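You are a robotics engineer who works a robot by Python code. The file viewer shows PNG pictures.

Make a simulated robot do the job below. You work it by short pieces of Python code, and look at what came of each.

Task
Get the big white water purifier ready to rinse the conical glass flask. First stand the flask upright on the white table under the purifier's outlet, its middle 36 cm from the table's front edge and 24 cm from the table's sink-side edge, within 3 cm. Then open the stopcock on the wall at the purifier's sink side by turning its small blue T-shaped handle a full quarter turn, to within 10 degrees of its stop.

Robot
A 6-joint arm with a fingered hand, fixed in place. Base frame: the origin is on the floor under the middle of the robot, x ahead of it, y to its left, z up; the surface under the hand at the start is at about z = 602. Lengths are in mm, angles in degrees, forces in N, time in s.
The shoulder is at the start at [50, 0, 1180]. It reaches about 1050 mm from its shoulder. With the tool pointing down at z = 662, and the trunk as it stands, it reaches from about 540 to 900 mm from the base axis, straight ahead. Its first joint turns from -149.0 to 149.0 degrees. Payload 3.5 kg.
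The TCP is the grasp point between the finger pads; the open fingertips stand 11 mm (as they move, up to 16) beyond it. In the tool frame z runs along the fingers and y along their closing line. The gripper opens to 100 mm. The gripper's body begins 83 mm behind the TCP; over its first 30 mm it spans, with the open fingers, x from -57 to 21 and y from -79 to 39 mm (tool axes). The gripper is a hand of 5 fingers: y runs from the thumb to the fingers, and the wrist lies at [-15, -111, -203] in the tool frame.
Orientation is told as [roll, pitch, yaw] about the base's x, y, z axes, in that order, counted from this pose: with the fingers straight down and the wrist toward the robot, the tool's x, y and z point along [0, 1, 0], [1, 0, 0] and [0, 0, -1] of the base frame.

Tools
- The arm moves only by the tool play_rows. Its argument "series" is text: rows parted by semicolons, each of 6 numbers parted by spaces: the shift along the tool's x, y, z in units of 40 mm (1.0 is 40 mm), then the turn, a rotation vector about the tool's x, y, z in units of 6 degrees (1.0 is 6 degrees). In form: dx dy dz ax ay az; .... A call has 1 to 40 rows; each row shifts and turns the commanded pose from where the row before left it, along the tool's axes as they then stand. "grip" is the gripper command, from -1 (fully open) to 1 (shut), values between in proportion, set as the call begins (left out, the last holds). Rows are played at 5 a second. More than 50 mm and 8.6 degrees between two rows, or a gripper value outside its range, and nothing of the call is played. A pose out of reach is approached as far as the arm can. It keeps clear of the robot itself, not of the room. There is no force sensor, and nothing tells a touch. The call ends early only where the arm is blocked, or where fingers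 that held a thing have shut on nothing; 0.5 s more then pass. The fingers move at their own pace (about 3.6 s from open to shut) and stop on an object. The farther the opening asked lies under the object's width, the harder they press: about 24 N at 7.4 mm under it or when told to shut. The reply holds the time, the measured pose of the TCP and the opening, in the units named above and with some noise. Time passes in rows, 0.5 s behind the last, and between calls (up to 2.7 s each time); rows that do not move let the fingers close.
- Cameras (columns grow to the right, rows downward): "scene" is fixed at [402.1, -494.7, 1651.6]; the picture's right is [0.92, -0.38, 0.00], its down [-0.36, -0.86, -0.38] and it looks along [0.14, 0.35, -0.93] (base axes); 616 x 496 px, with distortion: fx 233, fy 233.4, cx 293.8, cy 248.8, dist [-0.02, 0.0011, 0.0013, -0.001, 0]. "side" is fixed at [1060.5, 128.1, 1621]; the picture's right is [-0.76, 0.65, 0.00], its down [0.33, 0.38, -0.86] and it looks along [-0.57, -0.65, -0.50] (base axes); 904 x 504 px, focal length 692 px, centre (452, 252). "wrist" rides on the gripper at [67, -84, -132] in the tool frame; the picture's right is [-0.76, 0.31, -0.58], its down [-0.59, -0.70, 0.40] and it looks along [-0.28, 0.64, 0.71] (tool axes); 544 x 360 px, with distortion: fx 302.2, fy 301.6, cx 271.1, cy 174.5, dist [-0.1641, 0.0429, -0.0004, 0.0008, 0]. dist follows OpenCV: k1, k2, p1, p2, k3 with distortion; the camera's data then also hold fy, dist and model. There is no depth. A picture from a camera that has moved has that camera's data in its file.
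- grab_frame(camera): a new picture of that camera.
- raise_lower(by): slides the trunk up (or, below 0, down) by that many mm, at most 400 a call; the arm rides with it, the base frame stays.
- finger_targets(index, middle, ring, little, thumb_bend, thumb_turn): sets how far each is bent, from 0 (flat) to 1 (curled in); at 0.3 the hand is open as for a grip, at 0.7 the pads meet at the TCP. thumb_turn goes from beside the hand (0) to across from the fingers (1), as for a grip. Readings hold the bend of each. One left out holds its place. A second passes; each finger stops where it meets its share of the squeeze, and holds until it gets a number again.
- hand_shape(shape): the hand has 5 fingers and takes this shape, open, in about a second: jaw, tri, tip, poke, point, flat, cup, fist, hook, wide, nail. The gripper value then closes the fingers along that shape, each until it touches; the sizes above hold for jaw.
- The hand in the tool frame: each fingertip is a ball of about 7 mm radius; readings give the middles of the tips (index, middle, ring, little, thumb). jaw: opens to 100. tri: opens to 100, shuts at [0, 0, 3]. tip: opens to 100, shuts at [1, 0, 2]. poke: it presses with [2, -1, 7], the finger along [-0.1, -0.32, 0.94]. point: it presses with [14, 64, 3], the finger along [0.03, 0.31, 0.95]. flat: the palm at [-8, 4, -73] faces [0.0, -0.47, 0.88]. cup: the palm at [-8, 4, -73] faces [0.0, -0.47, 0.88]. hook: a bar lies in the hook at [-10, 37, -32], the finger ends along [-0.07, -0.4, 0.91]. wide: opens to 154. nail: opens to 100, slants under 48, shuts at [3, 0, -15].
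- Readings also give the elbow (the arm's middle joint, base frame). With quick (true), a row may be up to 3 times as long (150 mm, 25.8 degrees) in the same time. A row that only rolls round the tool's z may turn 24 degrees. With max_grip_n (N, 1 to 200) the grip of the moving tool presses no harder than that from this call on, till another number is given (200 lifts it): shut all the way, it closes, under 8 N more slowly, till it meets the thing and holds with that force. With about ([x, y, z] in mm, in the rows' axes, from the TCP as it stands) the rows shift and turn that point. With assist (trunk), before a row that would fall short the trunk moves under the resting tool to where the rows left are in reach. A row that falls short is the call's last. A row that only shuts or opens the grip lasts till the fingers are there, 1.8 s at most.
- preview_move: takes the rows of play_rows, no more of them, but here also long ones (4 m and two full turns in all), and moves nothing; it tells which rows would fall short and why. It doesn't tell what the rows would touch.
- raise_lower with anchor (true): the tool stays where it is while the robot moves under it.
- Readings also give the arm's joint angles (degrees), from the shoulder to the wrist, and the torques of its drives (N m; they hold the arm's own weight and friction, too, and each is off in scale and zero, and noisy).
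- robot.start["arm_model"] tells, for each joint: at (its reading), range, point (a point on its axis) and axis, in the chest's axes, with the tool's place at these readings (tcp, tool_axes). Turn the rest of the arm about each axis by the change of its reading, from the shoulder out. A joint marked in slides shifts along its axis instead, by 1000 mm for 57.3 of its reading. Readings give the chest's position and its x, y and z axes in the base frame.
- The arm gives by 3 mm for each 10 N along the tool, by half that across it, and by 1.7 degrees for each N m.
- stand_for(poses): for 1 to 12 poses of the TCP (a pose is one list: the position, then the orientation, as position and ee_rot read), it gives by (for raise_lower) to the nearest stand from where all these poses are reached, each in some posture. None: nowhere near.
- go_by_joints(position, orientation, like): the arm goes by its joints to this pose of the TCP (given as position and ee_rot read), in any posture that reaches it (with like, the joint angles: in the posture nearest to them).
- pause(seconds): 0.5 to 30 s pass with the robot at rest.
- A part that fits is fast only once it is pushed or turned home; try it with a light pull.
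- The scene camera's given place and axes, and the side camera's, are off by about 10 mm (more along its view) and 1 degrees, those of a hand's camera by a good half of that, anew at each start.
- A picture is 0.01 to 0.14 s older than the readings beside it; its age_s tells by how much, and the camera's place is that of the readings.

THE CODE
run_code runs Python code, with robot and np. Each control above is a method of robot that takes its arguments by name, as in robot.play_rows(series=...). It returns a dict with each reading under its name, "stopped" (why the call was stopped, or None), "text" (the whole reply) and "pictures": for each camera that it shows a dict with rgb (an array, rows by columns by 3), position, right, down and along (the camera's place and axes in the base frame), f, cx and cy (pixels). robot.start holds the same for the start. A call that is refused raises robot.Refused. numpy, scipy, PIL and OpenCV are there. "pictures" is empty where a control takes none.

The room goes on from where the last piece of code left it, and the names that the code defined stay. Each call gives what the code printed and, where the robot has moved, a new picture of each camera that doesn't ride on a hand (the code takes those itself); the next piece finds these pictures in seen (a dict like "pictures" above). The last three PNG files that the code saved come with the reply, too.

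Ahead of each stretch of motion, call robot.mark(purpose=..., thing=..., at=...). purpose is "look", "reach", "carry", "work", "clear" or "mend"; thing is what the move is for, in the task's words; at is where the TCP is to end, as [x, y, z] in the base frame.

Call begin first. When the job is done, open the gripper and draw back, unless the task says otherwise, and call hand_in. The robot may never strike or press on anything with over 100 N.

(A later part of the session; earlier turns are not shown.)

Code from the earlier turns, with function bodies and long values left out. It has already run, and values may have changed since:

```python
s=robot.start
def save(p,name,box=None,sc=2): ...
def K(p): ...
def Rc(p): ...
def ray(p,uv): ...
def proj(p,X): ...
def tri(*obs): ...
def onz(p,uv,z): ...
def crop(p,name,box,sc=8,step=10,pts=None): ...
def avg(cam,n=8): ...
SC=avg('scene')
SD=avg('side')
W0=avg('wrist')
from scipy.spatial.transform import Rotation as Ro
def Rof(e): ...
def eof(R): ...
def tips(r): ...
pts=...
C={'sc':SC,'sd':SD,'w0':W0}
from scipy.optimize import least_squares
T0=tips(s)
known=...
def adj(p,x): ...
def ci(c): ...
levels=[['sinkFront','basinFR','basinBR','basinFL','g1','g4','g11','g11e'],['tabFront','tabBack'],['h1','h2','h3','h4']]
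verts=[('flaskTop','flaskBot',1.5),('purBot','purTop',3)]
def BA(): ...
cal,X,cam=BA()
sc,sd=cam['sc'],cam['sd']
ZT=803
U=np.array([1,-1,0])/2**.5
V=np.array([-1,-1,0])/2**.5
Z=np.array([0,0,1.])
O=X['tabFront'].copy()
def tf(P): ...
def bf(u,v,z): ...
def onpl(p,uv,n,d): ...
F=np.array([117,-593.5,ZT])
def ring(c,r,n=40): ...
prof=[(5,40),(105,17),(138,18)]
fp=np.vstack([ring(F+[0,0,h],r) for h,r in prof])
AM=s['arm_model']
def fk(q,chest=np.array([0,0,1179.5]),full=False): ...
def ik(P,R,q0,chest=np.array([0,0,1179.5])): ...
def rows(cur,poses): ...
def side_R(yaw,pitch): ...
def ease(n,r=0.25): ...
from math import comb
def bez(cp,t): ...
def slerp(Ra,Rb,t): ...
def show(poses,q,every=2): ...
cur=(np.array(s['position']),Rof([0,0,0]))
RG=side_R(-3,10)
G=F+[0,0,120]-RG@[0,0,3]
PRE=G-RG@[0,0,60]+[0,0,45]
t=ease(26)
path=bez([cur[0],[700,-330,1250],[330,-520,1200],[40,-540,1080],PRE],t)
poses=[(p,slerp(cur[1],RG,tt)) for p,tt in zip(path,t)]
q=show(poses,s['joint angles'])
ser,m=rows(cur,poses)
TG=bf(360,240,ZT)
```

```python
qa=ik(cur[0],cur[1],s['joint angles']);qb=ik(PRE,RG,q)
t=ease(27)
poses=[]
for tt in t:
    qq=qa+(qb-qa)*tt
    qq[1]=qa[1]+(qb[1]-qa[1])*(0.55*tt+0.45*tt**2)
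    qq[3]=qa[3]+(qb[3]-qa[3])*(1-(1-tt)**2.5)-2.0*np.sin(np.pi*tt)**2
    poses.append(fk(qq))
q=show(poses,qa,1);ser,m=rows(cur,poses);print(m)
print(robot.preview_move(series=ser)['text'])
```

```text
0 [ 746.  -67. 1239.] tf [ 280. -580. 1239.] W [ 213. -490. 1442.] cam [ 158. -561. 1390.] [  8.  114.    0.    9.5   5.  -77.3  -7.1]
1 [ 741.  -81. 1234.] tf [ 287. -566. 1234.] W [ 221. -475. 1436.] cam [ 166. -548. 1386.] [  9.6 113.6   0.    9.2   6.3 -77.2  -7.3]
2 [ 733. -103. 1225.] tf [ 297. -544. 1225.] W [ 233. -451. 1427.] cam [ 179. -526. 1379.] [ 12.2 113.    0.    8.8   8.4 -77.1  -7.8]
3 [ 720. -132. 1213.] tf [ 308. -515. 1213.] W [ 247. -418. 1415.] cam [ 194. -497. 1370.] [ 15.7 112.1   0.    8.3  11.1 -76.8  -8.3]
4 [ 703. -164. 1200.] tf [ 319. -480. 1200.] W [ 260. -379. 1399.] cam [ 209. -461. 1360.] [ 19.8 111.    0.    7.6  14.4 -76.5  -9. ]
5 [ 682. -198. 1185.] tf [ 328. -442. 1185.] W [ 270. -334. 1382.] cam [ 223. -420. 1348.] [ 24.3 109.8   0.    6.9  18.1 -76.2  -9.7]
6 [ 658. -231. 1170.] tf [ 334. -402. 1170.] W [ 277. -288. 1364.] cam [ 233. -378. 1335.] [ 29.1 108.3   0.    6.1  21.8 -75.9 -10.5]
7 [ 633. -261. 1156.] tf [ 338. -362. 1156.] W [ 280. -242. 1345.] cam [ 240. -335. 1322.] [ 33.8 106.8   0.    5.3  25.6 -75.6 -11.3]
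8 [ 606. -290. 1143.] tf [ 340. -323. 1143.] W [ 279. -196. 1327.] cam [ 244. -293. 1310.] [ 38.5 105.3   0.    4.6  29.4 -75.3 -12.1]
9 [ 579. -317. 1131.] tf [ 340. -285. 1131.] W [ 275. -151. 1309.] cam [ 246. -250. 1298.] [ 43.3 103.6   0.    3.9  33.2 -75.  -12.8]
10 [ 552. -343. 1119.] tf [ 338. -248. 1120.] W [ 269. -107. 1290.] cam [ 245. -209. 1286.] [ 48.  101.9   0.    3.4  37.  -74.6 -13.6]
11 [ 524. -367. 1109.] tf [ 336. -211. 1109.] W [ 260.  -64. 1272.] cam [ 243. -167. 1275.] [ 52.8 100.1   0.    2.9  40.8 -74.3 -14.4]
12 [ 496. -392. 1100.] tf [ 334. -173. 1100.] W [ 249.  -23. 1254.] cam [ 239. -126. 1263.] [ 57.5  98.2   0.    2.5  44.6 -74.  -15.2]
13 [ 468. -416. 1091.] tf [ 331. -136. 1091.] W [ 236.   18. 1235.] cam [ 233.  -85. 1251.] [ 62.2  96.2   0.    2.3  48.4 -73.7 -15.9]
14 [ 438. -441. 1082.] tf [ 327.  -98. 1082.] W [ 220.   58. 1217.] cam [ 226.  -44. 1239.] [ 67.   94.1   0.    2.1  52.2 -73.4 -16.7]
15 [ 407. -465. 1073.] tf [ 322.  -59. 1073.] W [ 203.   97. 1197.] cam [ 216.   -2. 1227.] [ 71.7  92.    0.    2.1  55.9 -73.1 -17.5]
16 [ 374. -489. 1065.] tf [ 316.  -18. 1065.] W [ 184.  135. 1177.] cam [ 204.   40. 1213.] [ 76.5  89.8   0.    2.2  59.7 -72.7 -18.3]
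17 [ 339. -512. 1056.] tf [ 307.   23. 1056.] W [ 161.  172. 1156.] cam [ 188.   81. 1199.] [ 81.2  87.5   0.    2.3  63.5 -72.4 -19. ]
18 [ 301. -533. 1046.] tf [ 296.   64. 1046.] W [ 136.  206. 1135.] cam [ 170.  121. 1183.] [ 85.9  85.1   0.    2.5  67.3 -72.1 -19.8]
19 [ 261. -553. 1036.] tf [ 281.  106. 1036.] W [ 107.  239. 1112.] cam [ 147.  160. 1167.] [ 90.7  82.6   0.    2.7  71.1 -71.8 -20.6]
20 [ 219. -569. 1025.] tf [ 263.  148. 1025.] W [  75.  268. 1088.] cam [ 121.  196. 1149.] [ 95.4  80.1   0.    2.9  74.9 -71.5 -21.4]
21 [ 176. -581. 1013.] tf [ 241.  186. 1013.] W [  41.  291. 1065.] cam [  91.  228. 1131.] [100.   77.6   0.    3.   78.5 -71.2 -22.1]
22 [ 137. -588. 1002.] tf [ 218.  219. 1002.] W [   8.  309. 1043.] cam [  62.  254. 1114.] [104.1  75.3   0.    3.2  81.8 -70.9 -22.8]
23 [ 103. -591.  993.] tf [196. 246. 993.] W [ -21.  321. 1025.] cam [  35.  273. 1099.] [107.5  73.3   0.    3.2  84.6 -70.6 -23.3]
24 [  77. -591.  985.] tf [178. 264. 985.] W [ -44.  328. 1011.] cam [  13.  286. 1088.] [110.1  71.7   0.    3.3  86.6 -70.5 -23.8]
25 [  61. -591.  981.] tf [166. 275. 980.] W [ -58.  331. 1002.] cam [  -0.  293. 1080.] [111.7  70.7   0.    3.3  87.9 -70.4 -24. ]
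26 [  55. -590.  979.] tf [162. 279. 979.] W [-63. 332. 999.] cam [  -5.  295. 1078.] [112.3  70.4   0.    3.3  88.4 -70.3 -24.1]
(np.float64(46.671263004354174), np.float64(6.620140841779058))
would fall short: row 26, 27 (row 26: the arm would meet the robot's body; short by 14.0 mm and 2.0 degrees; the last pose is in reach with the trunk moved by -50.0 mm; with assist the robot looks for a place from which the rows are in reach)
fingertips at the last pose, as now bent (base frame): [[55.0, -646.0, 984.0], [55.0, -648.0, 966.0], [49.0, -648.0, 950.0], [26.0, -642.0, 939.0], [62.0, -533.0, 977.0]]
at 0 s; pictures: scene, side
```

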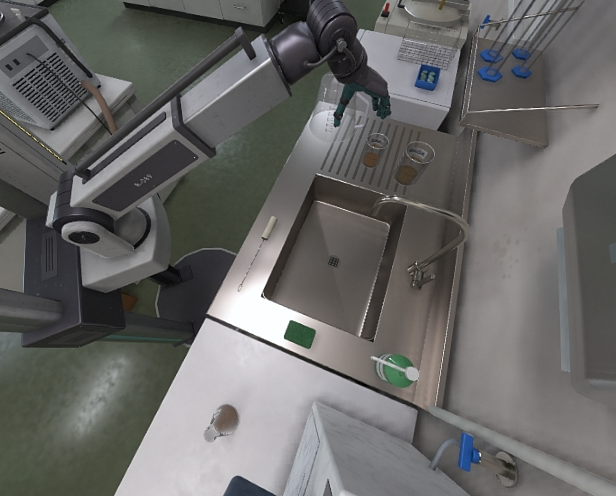

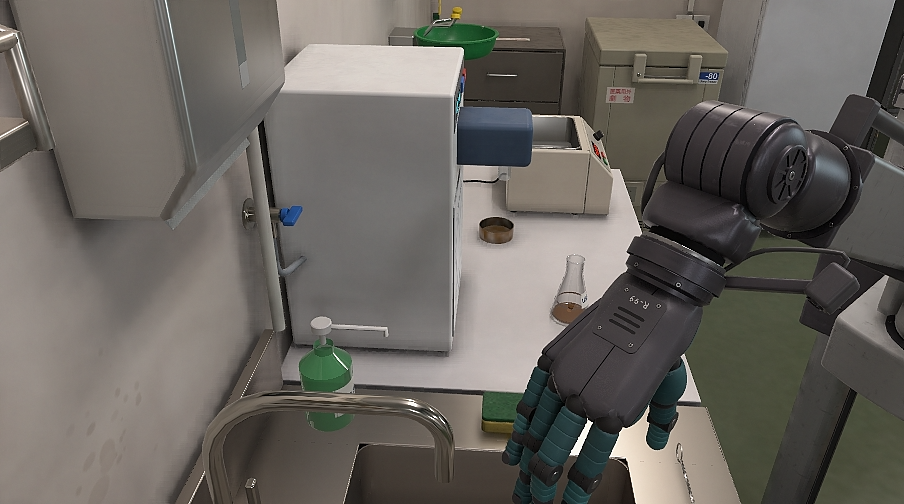

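```python
def pl(P,R): return [float(x) for x in np.r_[P,eof(R)]]
for yaw,pit in [(-3,10),(-3,20),(-3,30),(-10,25),(-10,30),(-10,40)]:
    R=side_R(yaw,pit);G=F+[0,0,120]-R@[0,0,3];PRE=G-R@[0,0,50]+[0,0,45]
    print(yaw,pit,ik(PRE,R,q).round(),ik(G,R,q).round(),ik(G+TG-F,R,q).round())
    print('   ',robot.stand_for(poses=[pl(PRE,R),pl(G,R),pl(G+TG-F,R)])['text'])
    print('   ',robot.preview_move(series=rows(cur,poses[:20]+[(PRE,R),(G-[0,0,8],R),(G+TG-F,R)])[0])['text'].split('\n')[0])
H=bf(681,16.5,1124)
def valve_R(roll,tilt):
    Rb=np.c_[V,-Z,U]
    return Ro.from_rotvec(-U*np.radians(roll)).as_matrix()@Ro.from_rotvec(-Z*np.radians(tilt)).as_matrix()@Rb
qq=np.array([55,95,0,15,10,-40,0.])
for roll in (0,30,60,90):
    R=valve_R(roll,8)
    for q0 in ([55,95,0,15,10,-40,0.],[55,95,0,15,-170,40,0.]):
        qq=ik(H,R,q0);print(roll,tf(H+R@[-15,-111,-203]),tf(H+R@[74,-100,-150]),qq.round(1))
    print(robot.stand_for(poses=[pl(H,R)])['text'])
```

```text
-3 10 [111.  70.   0.   3.  89. -69. -24.] [106.  64.   0.   4.  93. -64. -31.] [ 93.  68.   0.   8.  97. -52. -28.]
    by: -100.0
    would fall short: row 21 (row 21: the arm would meet the robot's body; short by 10.0 mm and 2.0 degrees; another posture of the arm reaches the last pose; with assist the robot looks for a place from which the rows are in reach)
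-3 20 [110.  75.   0.   2.  79. -66. -22.] [105.  68.   0.   3.  84. -60. -29.] [ 92.  71.   0.   8.  86. -48. -24.]
    by: 0.0
    every row is in reach
-3 30 [108.  79.   0.   1.  69. -62. -20.] [103.  71.   0.   2.  74. -55. -27.] [ 91.  74.   0.   7.  73. -44. -18.]
    by: 0.0
    every row is in reach
-10 25 [109.  76.   0.   0.  76. -56. -20.] [103.  68.   0.   1.  82. -50. -28.] [ 90.  72.   0.   6.  81. -38. -20.]
    by: -400.0
    every row is in reach
-10 30 [107.  78.   0.  -0.  69. -55. -17.] [102.  70.   0.   1.  76. -47. -25.] [ 89.  73.   0.   6.  73. -36. -15.]
    by: -400.0
    would fall short: row 21 (row 21: joint 3 at its end (1 is at the shoulder); short by 35.0 mm and 7.0 degrees; another posture of the arm reaches the last pose; with assist the robot looks for a place from which the rows are in reach)
-10 40 [105.  83.   0.  -1.  56. -52. -11.] [100.  74.   0.   0.  62. -44. -18.] [ 87.  76.   0.   6.  55. -35.  -4.]
    by: -300.0
    would fall short: row 21, 22 (row 21: joint 3 at its end (1 is at the shoulder); short by 65.0 mm and 13.0 degrees; another posture of the arm reaches the last pose; with assist the robot looks for a place from which the rows are in reach)
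0 [ 482.1  -26.6 1235. ] [ 522.2   68.9 1224. ] [ 53.3  94.3   0.   15.5   0.4 -41.3 179.5]
0 [ 482.1  -26.6 1235. ] [ 522.2   68.9 1224. ] [  53.3   94.3    0.    15.5 -179.6   41.2   -0.5]
code10:16: UserWarning: Gimbal lock detected. Setting third angle to zero since it is not possible to uniquely determine all angles.
  print(robot.stand_for(poses=[pl(H,R)])['text'])
by: None
30 [ 482.1  -76.3 1198.6] [ 522.2   11.9 1236.8] [ 49.5  91.5   0.   15.1 -34.4 -36.2 185.7]
30 [ 482.1  -76.3 1198.6] [ 522.2   11.9 1236.8] [  49.5   91.5    0.    15.1 -214.4   36.1    5.7]
by: 0.0
60 [ 482.1 -101.2 1142.2] [ 522.2  -43.9 1219.4] [ 47.6  87.2   0.   15.  106.8  34.4  16.4]
60 [ 482.1 -101.2 1142.2] [ 522.2  -43.9 1219.4] [  47.6   87.2    0.    15.  -253.2   34.4   16.4]
by: 0.0
90 [ 482.1  -94.5 1080.9] [ 522.2  -83.5 1176.4] [48.1 82.5  0.  15.4 68.6 36.8 26.6]
90 [ 482.1  -94.5 1080.9] [ 522.2  -83.5 1176.4] [  48.1   82.5    0.    15.4 -291.4   36.8   26.6]
by: 0.0
at 0 s; pictures: scene, side
```

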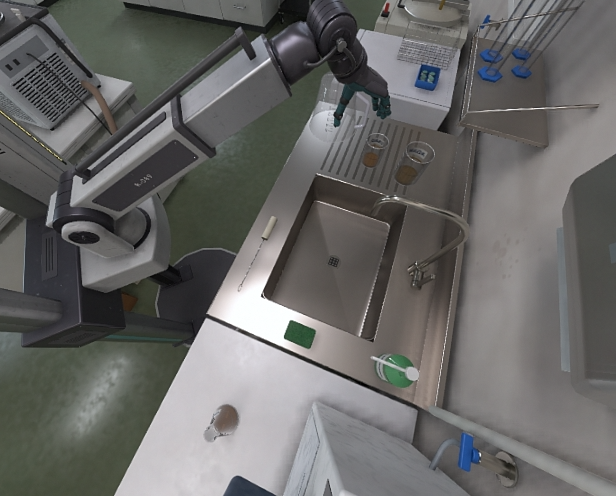

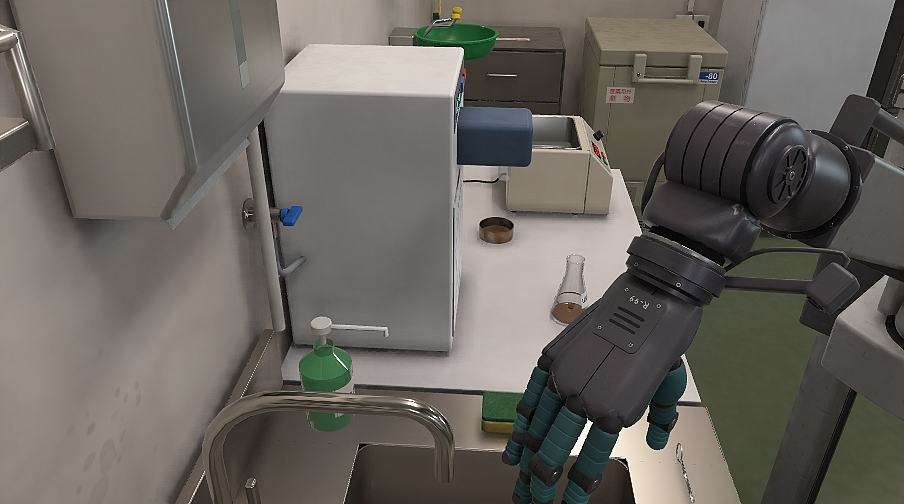

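```python
def seg(a,b,r,n=6): return [(np.array(a)+(np.array(b)-np.array(a))*t,r) for t in np.linspace(0,1,n)]
def hand_sph(ft=None):
    ft=np.array(s['fingertips'] if ft is None else ft,float);S=[]
    kn=[[12,20,-75],[-8,22,-75],[-28,20,-77],[-46,15,-83],[0,-45,-85]]
    for t,k in zip(ft,kn): S+=[(t,7.5)]+seg(t,k,11,7)[1:]
    for x in (5,-15,-38): S+=seg([x,10,-90],[x,-45,-120],22,4)
    S+=seg([-15,-55,-128],[-15,-90,-175],38,4)+[(np.array([-15,-111,-203.]),55),(np.array([74,-100,-150.]),24)]
    return np.array([p for p,r in S]),np.array([r for p,r in S])
def dbox(P,lo,hi): return np.linalg.norm(np.maximum(0,np.maximum(np.array(lo)-P,P-np.array(hi))),axis=1)
def dcyl(P,c,r,z0,z1):
    a=np.maximum(0,np.linalg.norm(P[:,:2]-c,axis=1)-r);b=np.maximum(0,np.maximum(z0-P[:,2],P[:,2]-z1));return np.hypot(a,b)
def clear(p,R,q,fl,ft=None):
    c,r=hand_sph(ft);P=p+c@R.T
    _,_,Ps=fk(q,full=True);A=seg(Ps[1],Ps[4],70,10)
    P=np.vstack([P,[a for a,b in A]]);r=np.r_[r,[b for a,b in A]];P=tf(P);fl=tf(fl)
    D={'table':P[:,2]-ZT,'pur':dbox(P,[433,89,800],[745,400,1302]),'head':np.minimum(dbox(P,[305,192,1140],[440,290,1218]),dcyl(P,[356,240],14,1095,1150)),
       'tap':dbox(P,[390,-460,1050],[690,-420,1185]),'soap':np.minimum(dcyl(P,[625,-82],48,800,995),dbox(P,[518,-88,970],[630,-75,992])),
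       'towel':dbox(P,[610,-720,1290],[760,-330,1800]),
       'flask':np.min([dcyl(P,fl[:2],rr,ZT,ZT+h) for rr,h in [(18,138),(22,100),(28,80),(34,55),(40,30)]],0)}
    return {k:int((d-r).min()) for k,d in D.items()}
def check(poses,q,fl,ft=None,v=False):
    M={}
    for i,(p,R) in enumerate(poses):
        q=ik(p,R,q);c=clear(p,R,q,fl,ft)
        if v: print(i,tf(p).round(),q.round(),c)
        for k in c:
            if k not in M or c[k]<M[k][0]: M[k]=(c[k],i)
    print(M);return q
RG=side_R(-2,22);G=F+[0,0,120]-RG@[0,0,3];PRE=G-RG@[0,0,35]+[0,0,55]
qb=ik(PRE,RG,q);poses=[]
for tt in ease(27):
    qq=qa+(qb-qa)*tt
    qq[0]=qa[0]+(qb[0]-qa[0])*(tt+0.9*tt**6*(1-tt))
    qq[1]=qa[1]+(qb[1]-qa[1])*(0.1*tt+0.7*tt**2+0.2*tt**10)
    qq[3]=qa[3]+(qb[3]-qa[3])*(1-(1-tt)**2.5)-1.2*np.sin(np.pi*tt)**2
    poses.append(fk(qq))
check(poses,qa,F,v=True);ser,m=rows(cur,poses);print(m)
print(robot.preview_move(series=ser)['text'])
```

```text
0 [ 280. -579. 1240.] [  8. 114.   0.   9.   5. -77.  -7.] {'table': 306, 'pur': 527, 'head': 533, 'tap': 144, 'soap': 576, 'towel': 255, 'flask': 555}
1 [ 286. -566. 1238.] [ 10. 114.   0.   9.   6. -77.  -7.] {'table': 306, 'pur': 517, 'head': 527, 'tap': 130, 'soap': 563, 'towel': 249, 'flask': 554}
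2 [ 295. -544. 1235.] [ 12. 114.   0.   9.   8. -77.  -8.] {'table': 306, 'pur': 498, 'head': 516, 'tap': 106, 'soap': 541, 'towel': 240, 'flask': 552}
3 [ 306. -514. 1230.] [ 15. 114.   0.   8.  10. -76.  -8.] {'table': 306, 'pur': 473, 'head': 501, 'tap': 78, 'soap': 509, 'towel': 230, 'flask': 547}
4 [ 316. -480. 1225.] [ 19. 113.   0.   7.  13. -76.  -9.] {'table': 306, 'pur': 440, 'head': 479, 'tap': 44, 'soap': 471, 'towel': 221, 'flask': 541}
5 [ 326. -441. 1218.] [ 24. 113.   0.   7.  16. -75.  -9.] {'table': 306, 'pur': 406, 'head': 453, 'tap': 23, 'soap': 431, 'towel': 213, 'flask': 530}
6 [ 334. -402. 1211.] [ 28. 112.   0.   6.  20. -75. -10.] {'table': 306, 'pur': 373, 'head': 423, 'tap': 16, 'soap': 390, 'towel': 208, 'flask': 517}
7 [ 339. -363. 1204.] [ 33. 111.   0.   5.  23. -74. -11.] {'table': 306, 'pur': 332, 'head': 390, 'tap': 28, 'soap': 352, 'towel': 206, 'flask': 501}
8 [ 343. -324. 1197.] [ 37. 111.   0.   4.  26. -74. -11.] {'table': 306, 'pur': 293, 'head': 355, 'tap': 62, 'soap': 316, 'towel': 208, 'flask': 482}
9 [ 345. -285. 1190.] [ 42. 110.   0.   4.  29. -73. -12.] {'table': 306, 'pur': 258, 'head': 323, 'tap': 102, 'soap': 283, 'towel': 221, 'flask': 461}
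10 [ 346. -247. 1183.] [ 47. 109.   0.   3.  33. -72. -13.] {'table': 306, 'pur': 227, 'head': 288, 'tap': 144, 'soap': 253, 'towel': 233, 'flask': 438}
11 [ 347. -207. 1176.] [ 51. 107.   0.   3.  36. -72. -13.] {'table': 306, 'pur': 201, 'head': 247, 'tap': 187, 'soap': 229, 'towel': 250, 'flask': 412}
12 [ 346. -167. 1170.] [ 56. 106.   0.   2.  39. -71. -14.] {'table': 306, 'pur': 173, 'head': 208, 'tap': 231, 'soap': 207, 'towel': 273, 'flask': 385}
13 [ 343. -126. 1163.] [ 61. 105.   0.   2.  43. -71. -14.] {'table': 306, 'pur': 136, 'head': 171, 'tap': 276, 'soap': 194, 'towel': 302, 'flask': 358}
14 [ 339.  -83. 1157.] [ 66. 103.   0.   2.  46. -70. -15.] {'table': 306, 'pur': 106, 'head': 139, 'tap': 324, 'soap': 191, 'towel': 338, 'flask': 333}
15 [ 333.  -39. 1150.] [ 71. 102.   0.   2.  49. -70. -16.] {'table': 306, 'pur': 80, 'head': 114, 'tap': 373, 'soap': 199, 'towel': 380, 'flask': 299}
16 [ 324.    8. 1143.] [ 76. 100.   0.   2.  52. -69. -16.] {'table': 306, 'pur': 61, 'head': 73, 'tap': 425, 'soap': 218, 'towel': 427, 'flask': 265}
17 [ 312.   55. 1134.] [ 82.  98.   0.   2.  56. -68. -17.] {'table': 306, 'pur': 60, 'head': 29, 'tap': 469, 'soap': 248, 'towel': 478, 'flask': 232}
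18 [ 296.  102. 1124.] [ 87.  96.   0.   2.  59. -68. -18.] {'table': 302, 'pur': 77, 'head': 4, 'tap': 513, 'soap': 287, 'towel': 533, 'flask': 202}
19 [ 276.  148. 1112.] [ 92.  93.   0.   2.  62. -67. -18.] {'table': 289, 'pur': 99, 'head': 1, 'tap': 557, 'soap': 330, 'towel': 590, 'flask': 169}
20 [ 253.  190. 1097.] [ 97.  91.   0.   2.  65. -67. -19.] {'table': 272, 'pur': 124, 'head': 16, 'tap': 599, 'soap': 374, 'towel': 646, 'flask': 141}
21 [ 230.  225. 1078.] [102.  88.   0.   2.  69. -66. -20.] {'table': 249, 'pur': 150, 'head': 49, 'tap': 628, 'soap': 414, 'towel': 696, 'flask': 120}
22 [ 210.  248. 1056.] [105.  85.   0.   2.  71. -66. -20.] {'table': 223, 'pur': 172, 'head': 81, 'tap': 633, 'soap': 444, 'towel': 729, 'flask': 102}
23 [ 195.  260. 1033.] [107.  81.   0.   2.  74. -65. -21.] {'table': 197, 'pur': 189, 'head': 111, 'tap': 636, 'soap': 460, 'towel': 750, 'flask': 83}
24 [ 187.  264. 1012.] [108.  79.   0.   2.  76. -65. -21.] {'table': 173, 'pur': 198, 'head': 135, 'tap': 636, 'soap': 465, 'towel': 763, 'flask': 67}
25 [183. 262. 998.] [108.  77.   0.   2.  77. -65. -21.] {'table': 156, 'pur': 202, 'head': 151, 'tap': 637, 'soap': 466, 'towel': 768, 'flask': 56}
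26 [182. 261. 992.] [108.  76.   0.   2.  77. -65. -21.] {'table': 149, 'pur': 203, 'head': 156, 'tap': 637, 'soap': 466, 'towel': 770, 'flask': 52}
{'table': (149, 26), 'pur': (60, 17), 'head': (1, 19), 'tap': (16, 6), 'soap': (191, 14), 'towel': (206, 7), 'flask': (52, 26)}
(np.float64(51.48133439592635), np.float64(6.247154289424159))
every row is in reach
fingertips at the last pose, as now bent (base frame): [[83.0, -648.0, 997.0], [80.0, -650.0, 979.0], [70.0, -649.0, 965.0], [45.0, -644.0, 959.0], [87.0, -535.0, 990.0]]
at 0 s; pictures: scene, side
```

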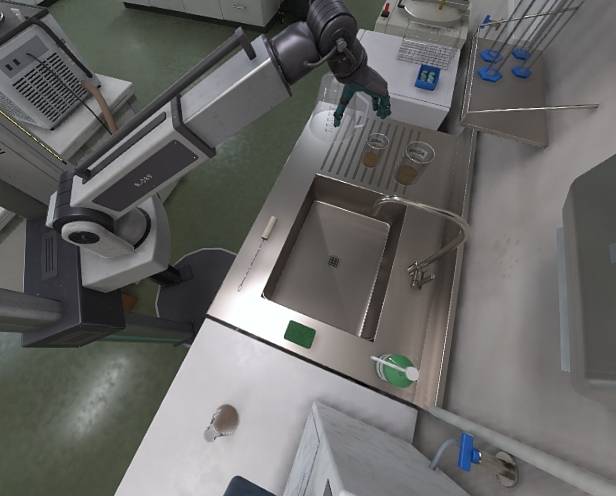

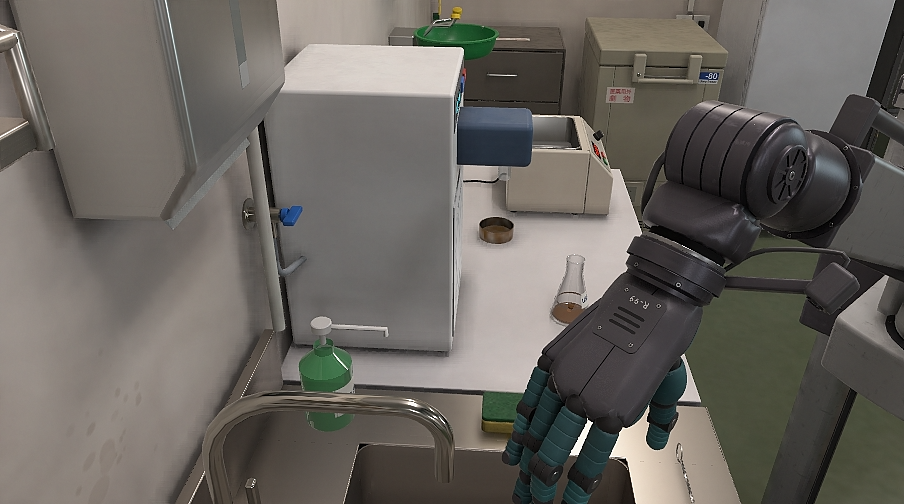

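```python
from scipy.interpolate import PchipInterpolator as PC, CubicSpline as CS
def resample(fun,n,r=0.25,wr=5.5):
    ts=np.linspace(0,1,300);ps=[fun(t) for t in ts]
    d=[max(np.linalg.norm(b[0]-a[0]),wr*np.degrees(Ro.from_matrix(a[1].T@b[1]).magnitude())) for a,b in zip(ps,ps[1:])]
    L=np.r_[0,np.cumsum(d)];L/=L[-1]
    return [fun(float(np.interp(e,L,ts))) for e in ease(n,r)]
j2=CS([0,.25,.55,.85,1],[qa[1],112.5,100,85,qb[1]])
def f1(tt):
    qq=qa+(qb-qa)*tt
    qq[0]=qa[0]+(qb[0]-qa[0])*(tt+0.6*tt**6*(1-tt))
    qq[1]=j2(tt)
    qq[3]=qa[3]+(qb[3]-qa[3])*(1-(1-tt)**3.5)-1.0*np.sin(np.pi*tt)**2
    qq[5]-=9*np.sin(np.pi*tt)
    return fk(qq)
poses=resample(f1,26)
check(poses,qa,F,v=True);ser,m=rows(cur,poses);print(m)
print(robot.preview_move(series=ser)['text'])
```

```text
0 [ 279. -579. 1241.] [  8. 114.   0.   9.   5. -77.  -7.] {'table': 306, 'pur': 528, 'head': 534, 'tap': 145, 'soap': 577, 'towel': 256, 'flask': 555}
1 [ 282. -564. 1242.] [  9. 114.   0.   9.   6. -78.  -7.] {'table': 306, 'pur': 518, 'head': 528, 'tap': 132, 'soap': 565, 'towel': 253, 'flask': 554}
2 [ 286. -540. 1241.] [ 12. 115.   0.   8.   8. -78.  -8.] {'table': 306, 'pur': 500, 'head': 518, 'tap': 110, 'soap': 544, 'towel': 249, 'flask': 552}
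3 [ 291. -508. 1238.] [ 15. 115.   0.   8.  10. -79.  -8.] {'table': 306, 'pur': 476, 'head': 503, 'tap': 83, 'soap': 513, 'towel': 244, 'flask': 549}
4 [ 296. -471. 1232.] [ 19. 115.   0.   7.  13. -79.  -9.] {'table': 306, 'pur': 445, 'head': 482, 'tap': 53, 'soap': 475, 'towel': 240, 'flask': 543}
5 [ 299. -431. 1223.] [ 24. 114.   0.   6.  16. -80.  -9.] {'table': 306, 'pur': 411, 'head': 455, 'tap': 36, 'soap': 433, 'towel': 237, 'flask': 532}
6 [ 302. -390. 1210.] [ 29. 114.   0.   5.  20. -80. -10.] {'table': 306, 'pur': 374, 'head': 423, 'tap': 31, 'soap': 391, 'towel': 238, 'flask': 519}
7 [ 303. -349. 1195.] [ 34. 112.   0.   4.  23. -81. -11.] {'table': 306, 'pur': 330, 'head': 386, 'tap': 49, 'soap': 349, 'towel': 242, 'flask': 500}
8 [ 304. -310. 1180.] [ 39. 111.   0.   3.  27. -81. -11.] {'table': 306, 'pur': 288, 'head': 348, 'tap': 81, 'soap': 308, 'towel': 252, 'flask': 477}
9 [ 303. -270. 1163.] [ 44. 109.   0.   3.  31. -81. -12.] {'table': 306, 'pur': 248, 'head': 310, 'tap': 121, 'soap': 270, 'towel': 272, 'flask': 449}
10 [ 303. -230. 1147.] [ 49. 106.   0.   2.  35. -81. -13.] {'table': 306, 'pur': 214, 'head': 260, 'tap': 162, 'soap': 235, 'towel': 291, 'flask': 415}
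11 [ 302. -190. 1132.] [ 55. 104.   0.   2.  38. -80. -14.] {'table': 306, 'pur': 189, 'head': 212, 'tap': 205, 'soap': 207, 'towel': 312, 'flask': 378}
12 [ 302. -149. 1118.] [ 60. 102.   0.   2.  42. -80. -14.] {'table': 291, 'pur': 169, 'head': 167, 'tap': 249, 'soap': 189, 'towel': 338, 'flask': 343}
13 [ 300. -108. 1106.] [ 65.  99.   0.   1.  46. -79. -15.] {'table': 277, 'pur': 137, 'head': 130, 'tap': 295, 'soap': 178, 'towel': 368, 'flask': 307}
14 [ 298.  -66. 1096.] [ 71.  97.   0.   1.  49. -78. -16.] {'table': 266, 'pur': 117, 'head': 103, 'tap': 341, 'soap': 178, 'towel': 403, 'flask': 265}
15 [ 294.  -25. 1086.] [ 76.  95.   0.   1.  52. -77. -16.] {'table': 256, 'pur': 100, 'head': 93, 'tap': 388, 'soap': 188, 'towel': 439, 'flask': 226}
16 [ 288.   17. 1078.] [ 80.  93.   0.   1.  55. -76. -17.] {'table': 247, 'pur': 94, 'head': 68, 'tap': 435, 'soap': 209, 'towel': 479, 'flask': 190}
17 [ 279.   58. 1069.] [ 85.  91.   0.   2.  59. -74. -18.] {'table': 238, 'pur': 92, 'head': 48, 'tap': 483, 'soap': 239, 'towel': 522, 'flask': 156}
18 [ 268.   98. 1060.] [ 90.  89.   0.   2.  61. -73. -18.] {'table': 228, 'pur': 104, 'head': 40, 'tap': 520, 'soap': 274, 'towel': 567, 'flask': 126}
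19 [ 254.  138. 1050.] [ 94.  86.   0.   2.  64. -72. -19.] {'table': 217, 'pur': 120, 'head': 55, 'tap': 556, 'soap': 314, 'towel': 613, 'flask': 96}
20 [ 237.  174. 1039.] [ 98.  84.   0.   2.  67. -70. -19.] {'table': 204, 'pur': 138, 'head': 73, 'tap': 590, 'soap': 355, 'towel': 659, 'flask': 72}
21 [ 220.  206. 1027.] [102.  82.   0.   2.  70. -69. -20.] {'table': 190, 'pur': 158, 'head': 89, 'tap': 621, 'soap': 395, 'towel': 702, 'flask': 58}
22 [ 204.  232. 1015.] [105.  80.   0.   2.  73. -67. -20.] {'table': 177, 'pur': 177, 'head': 113, 'tap': 633, 'soap': 428, 'towel': 734, 'flask': 53}
23 [ 192.  249. 1004.] [107.  78.   0.   2.  75. -66. -21.] {'table': 163, 'pur': 192, 'head': 137, 'tap': 636, 'soap': 452, 'towel': 754, 'flask': 50}
24 [184. 259. 995.] [108.  76.   0.   2.  77. -65. -21.] {'table': 153, 'pur': 200, 'head': 151, 'tap': 636, 'soap': 464, 'towel': 766, 'flask': 52}
25 [182. 261. 992.] [108.  76.   0.   2.  77. -65. -21.] {'table': 149, 'pur': 203, 'head': 156, 'tap': 637, 'soap': 466, 'towel': 770, 'flask': 52}
{'table': (149, 25), 'pur': (92, 17), 'head': (40, 18), 'tap': (31, 6), 'soap': (178, 13), 'towel': (237, 5), 'flask': (50, 23)}
(np.float64(42.934365036101774), np.float64(6.2602123503412255))
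every row is in reach
fingertips at the last pose, as now bent (base frame): [[83.0, -648.0, 997.0], [81.0, -650.0, 980.0], [70.0, -650.0, 965.0], [46.0, -645.0, 959.0], [88.0, -535.0, 990.0]]
at 0 s; pictures: scene, side
```

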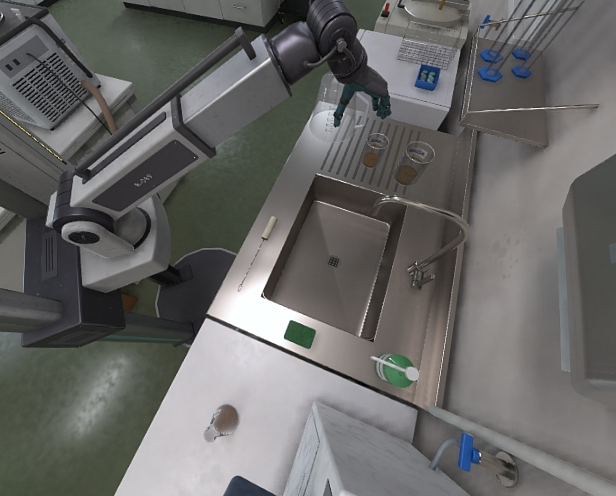

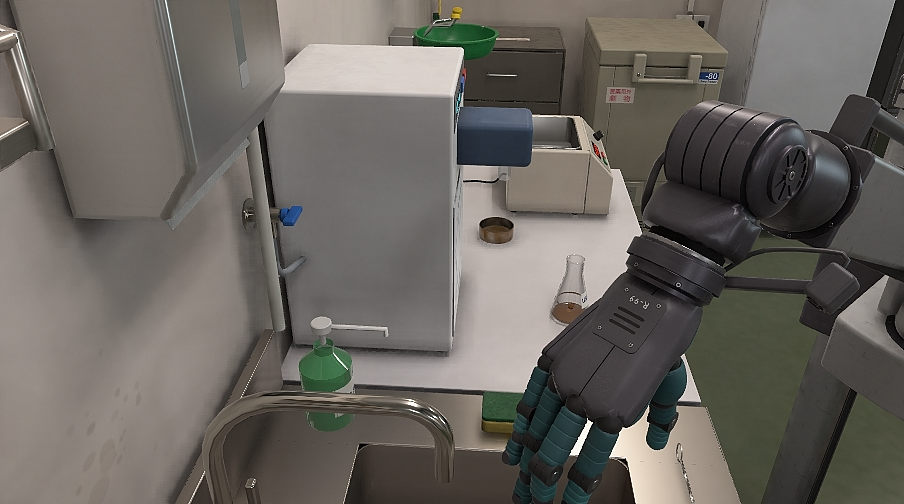

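```python
def play(poses,**kw):
    global cur,last
    ser,m=rows(cur,poses)
    last=robot.play_rows(series=ser,**kw);cur=poses[-1]
    print(last['text']);print('stopped',last['stopped'],'err',(np.array(last['position'])-cur[0]).round(1),np.degrees(Ro.from_matrix(Rof(last['ee_rot'])@cur[1].T).as_rotvec()).round(2))
    return last
L=lambda P:[round(float(x),1) for x in P]
robot.mark(purpose='reach',thing='conical glass flask',at=L(G))
r=robot.hand_shape(shape='tri');print(r['fingertips'])
r1=play(poses)
SC1=avg('scene');SD1=avg('side');W1=avg('wrist')
crop(W1,'a.png',(0,0,544,360),3,20,np.vstack([proj(adj(W1,cal[2]),fp),proj(adj(W1,cal[2]),tips(r1))]))
crop(SD1,'b.png',(530,180,690,340),8,10,proj(sd,tips(r1)))
crop(SC1,'c.png',(130,380,260,496),10,10,proj(sc,tips(r1)))
```

```text
[[8.5, 55.0, 0.2], [-8.4, 56.7, 4.8], [-25.1, -14.8, -35.4], [-35.0, -13.6, -42.7], [0.3, -58.0, 2.6]]
time_s: 7.3
position: [83.0, -592.9, 990.3]
ee_rot: [68.0, 0.1, -92.1]
gripper_width: 99.8
shape: tri
bend: [0.31, 0.3, 0.94, 0.95, 0.29, 0.98]
fingertips: [[8.5, 55.0, 0.2], [-8.4, 56.7, 4.8], [-24.1, -15.9, -41.5], [-33.7, -16.4, -47.5], [0.3, -58.0, 2.6]]
joint angles: [108.0, 75.9, 0.0, 2.0, 77.1, -64.1, -21.2]
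joint torques: [-1.99, 12.91, 2.58, -7.0, 0.98, -0.14, 0.0]
elbow: [-72.8, -382.0, 1077.9]
joints allow a turn about the tool's z of: [120.0, -50.0]
trunk travel left (down, up): [-675.0, 35.0]
chest position: [-1.2, -1.1, 1178.9]
chest axes: [[1.0, 0.0, 0.0021], [0.0, 1.0, 0.0005], [-0.0021, -0.0005, 1.0]]
stopped None err [ 1.2 -0.6 -1.9] [ 0.1 -0.  -0.1]
at 7 s; pictures: scene, side, a.png, b.png, c.png
```

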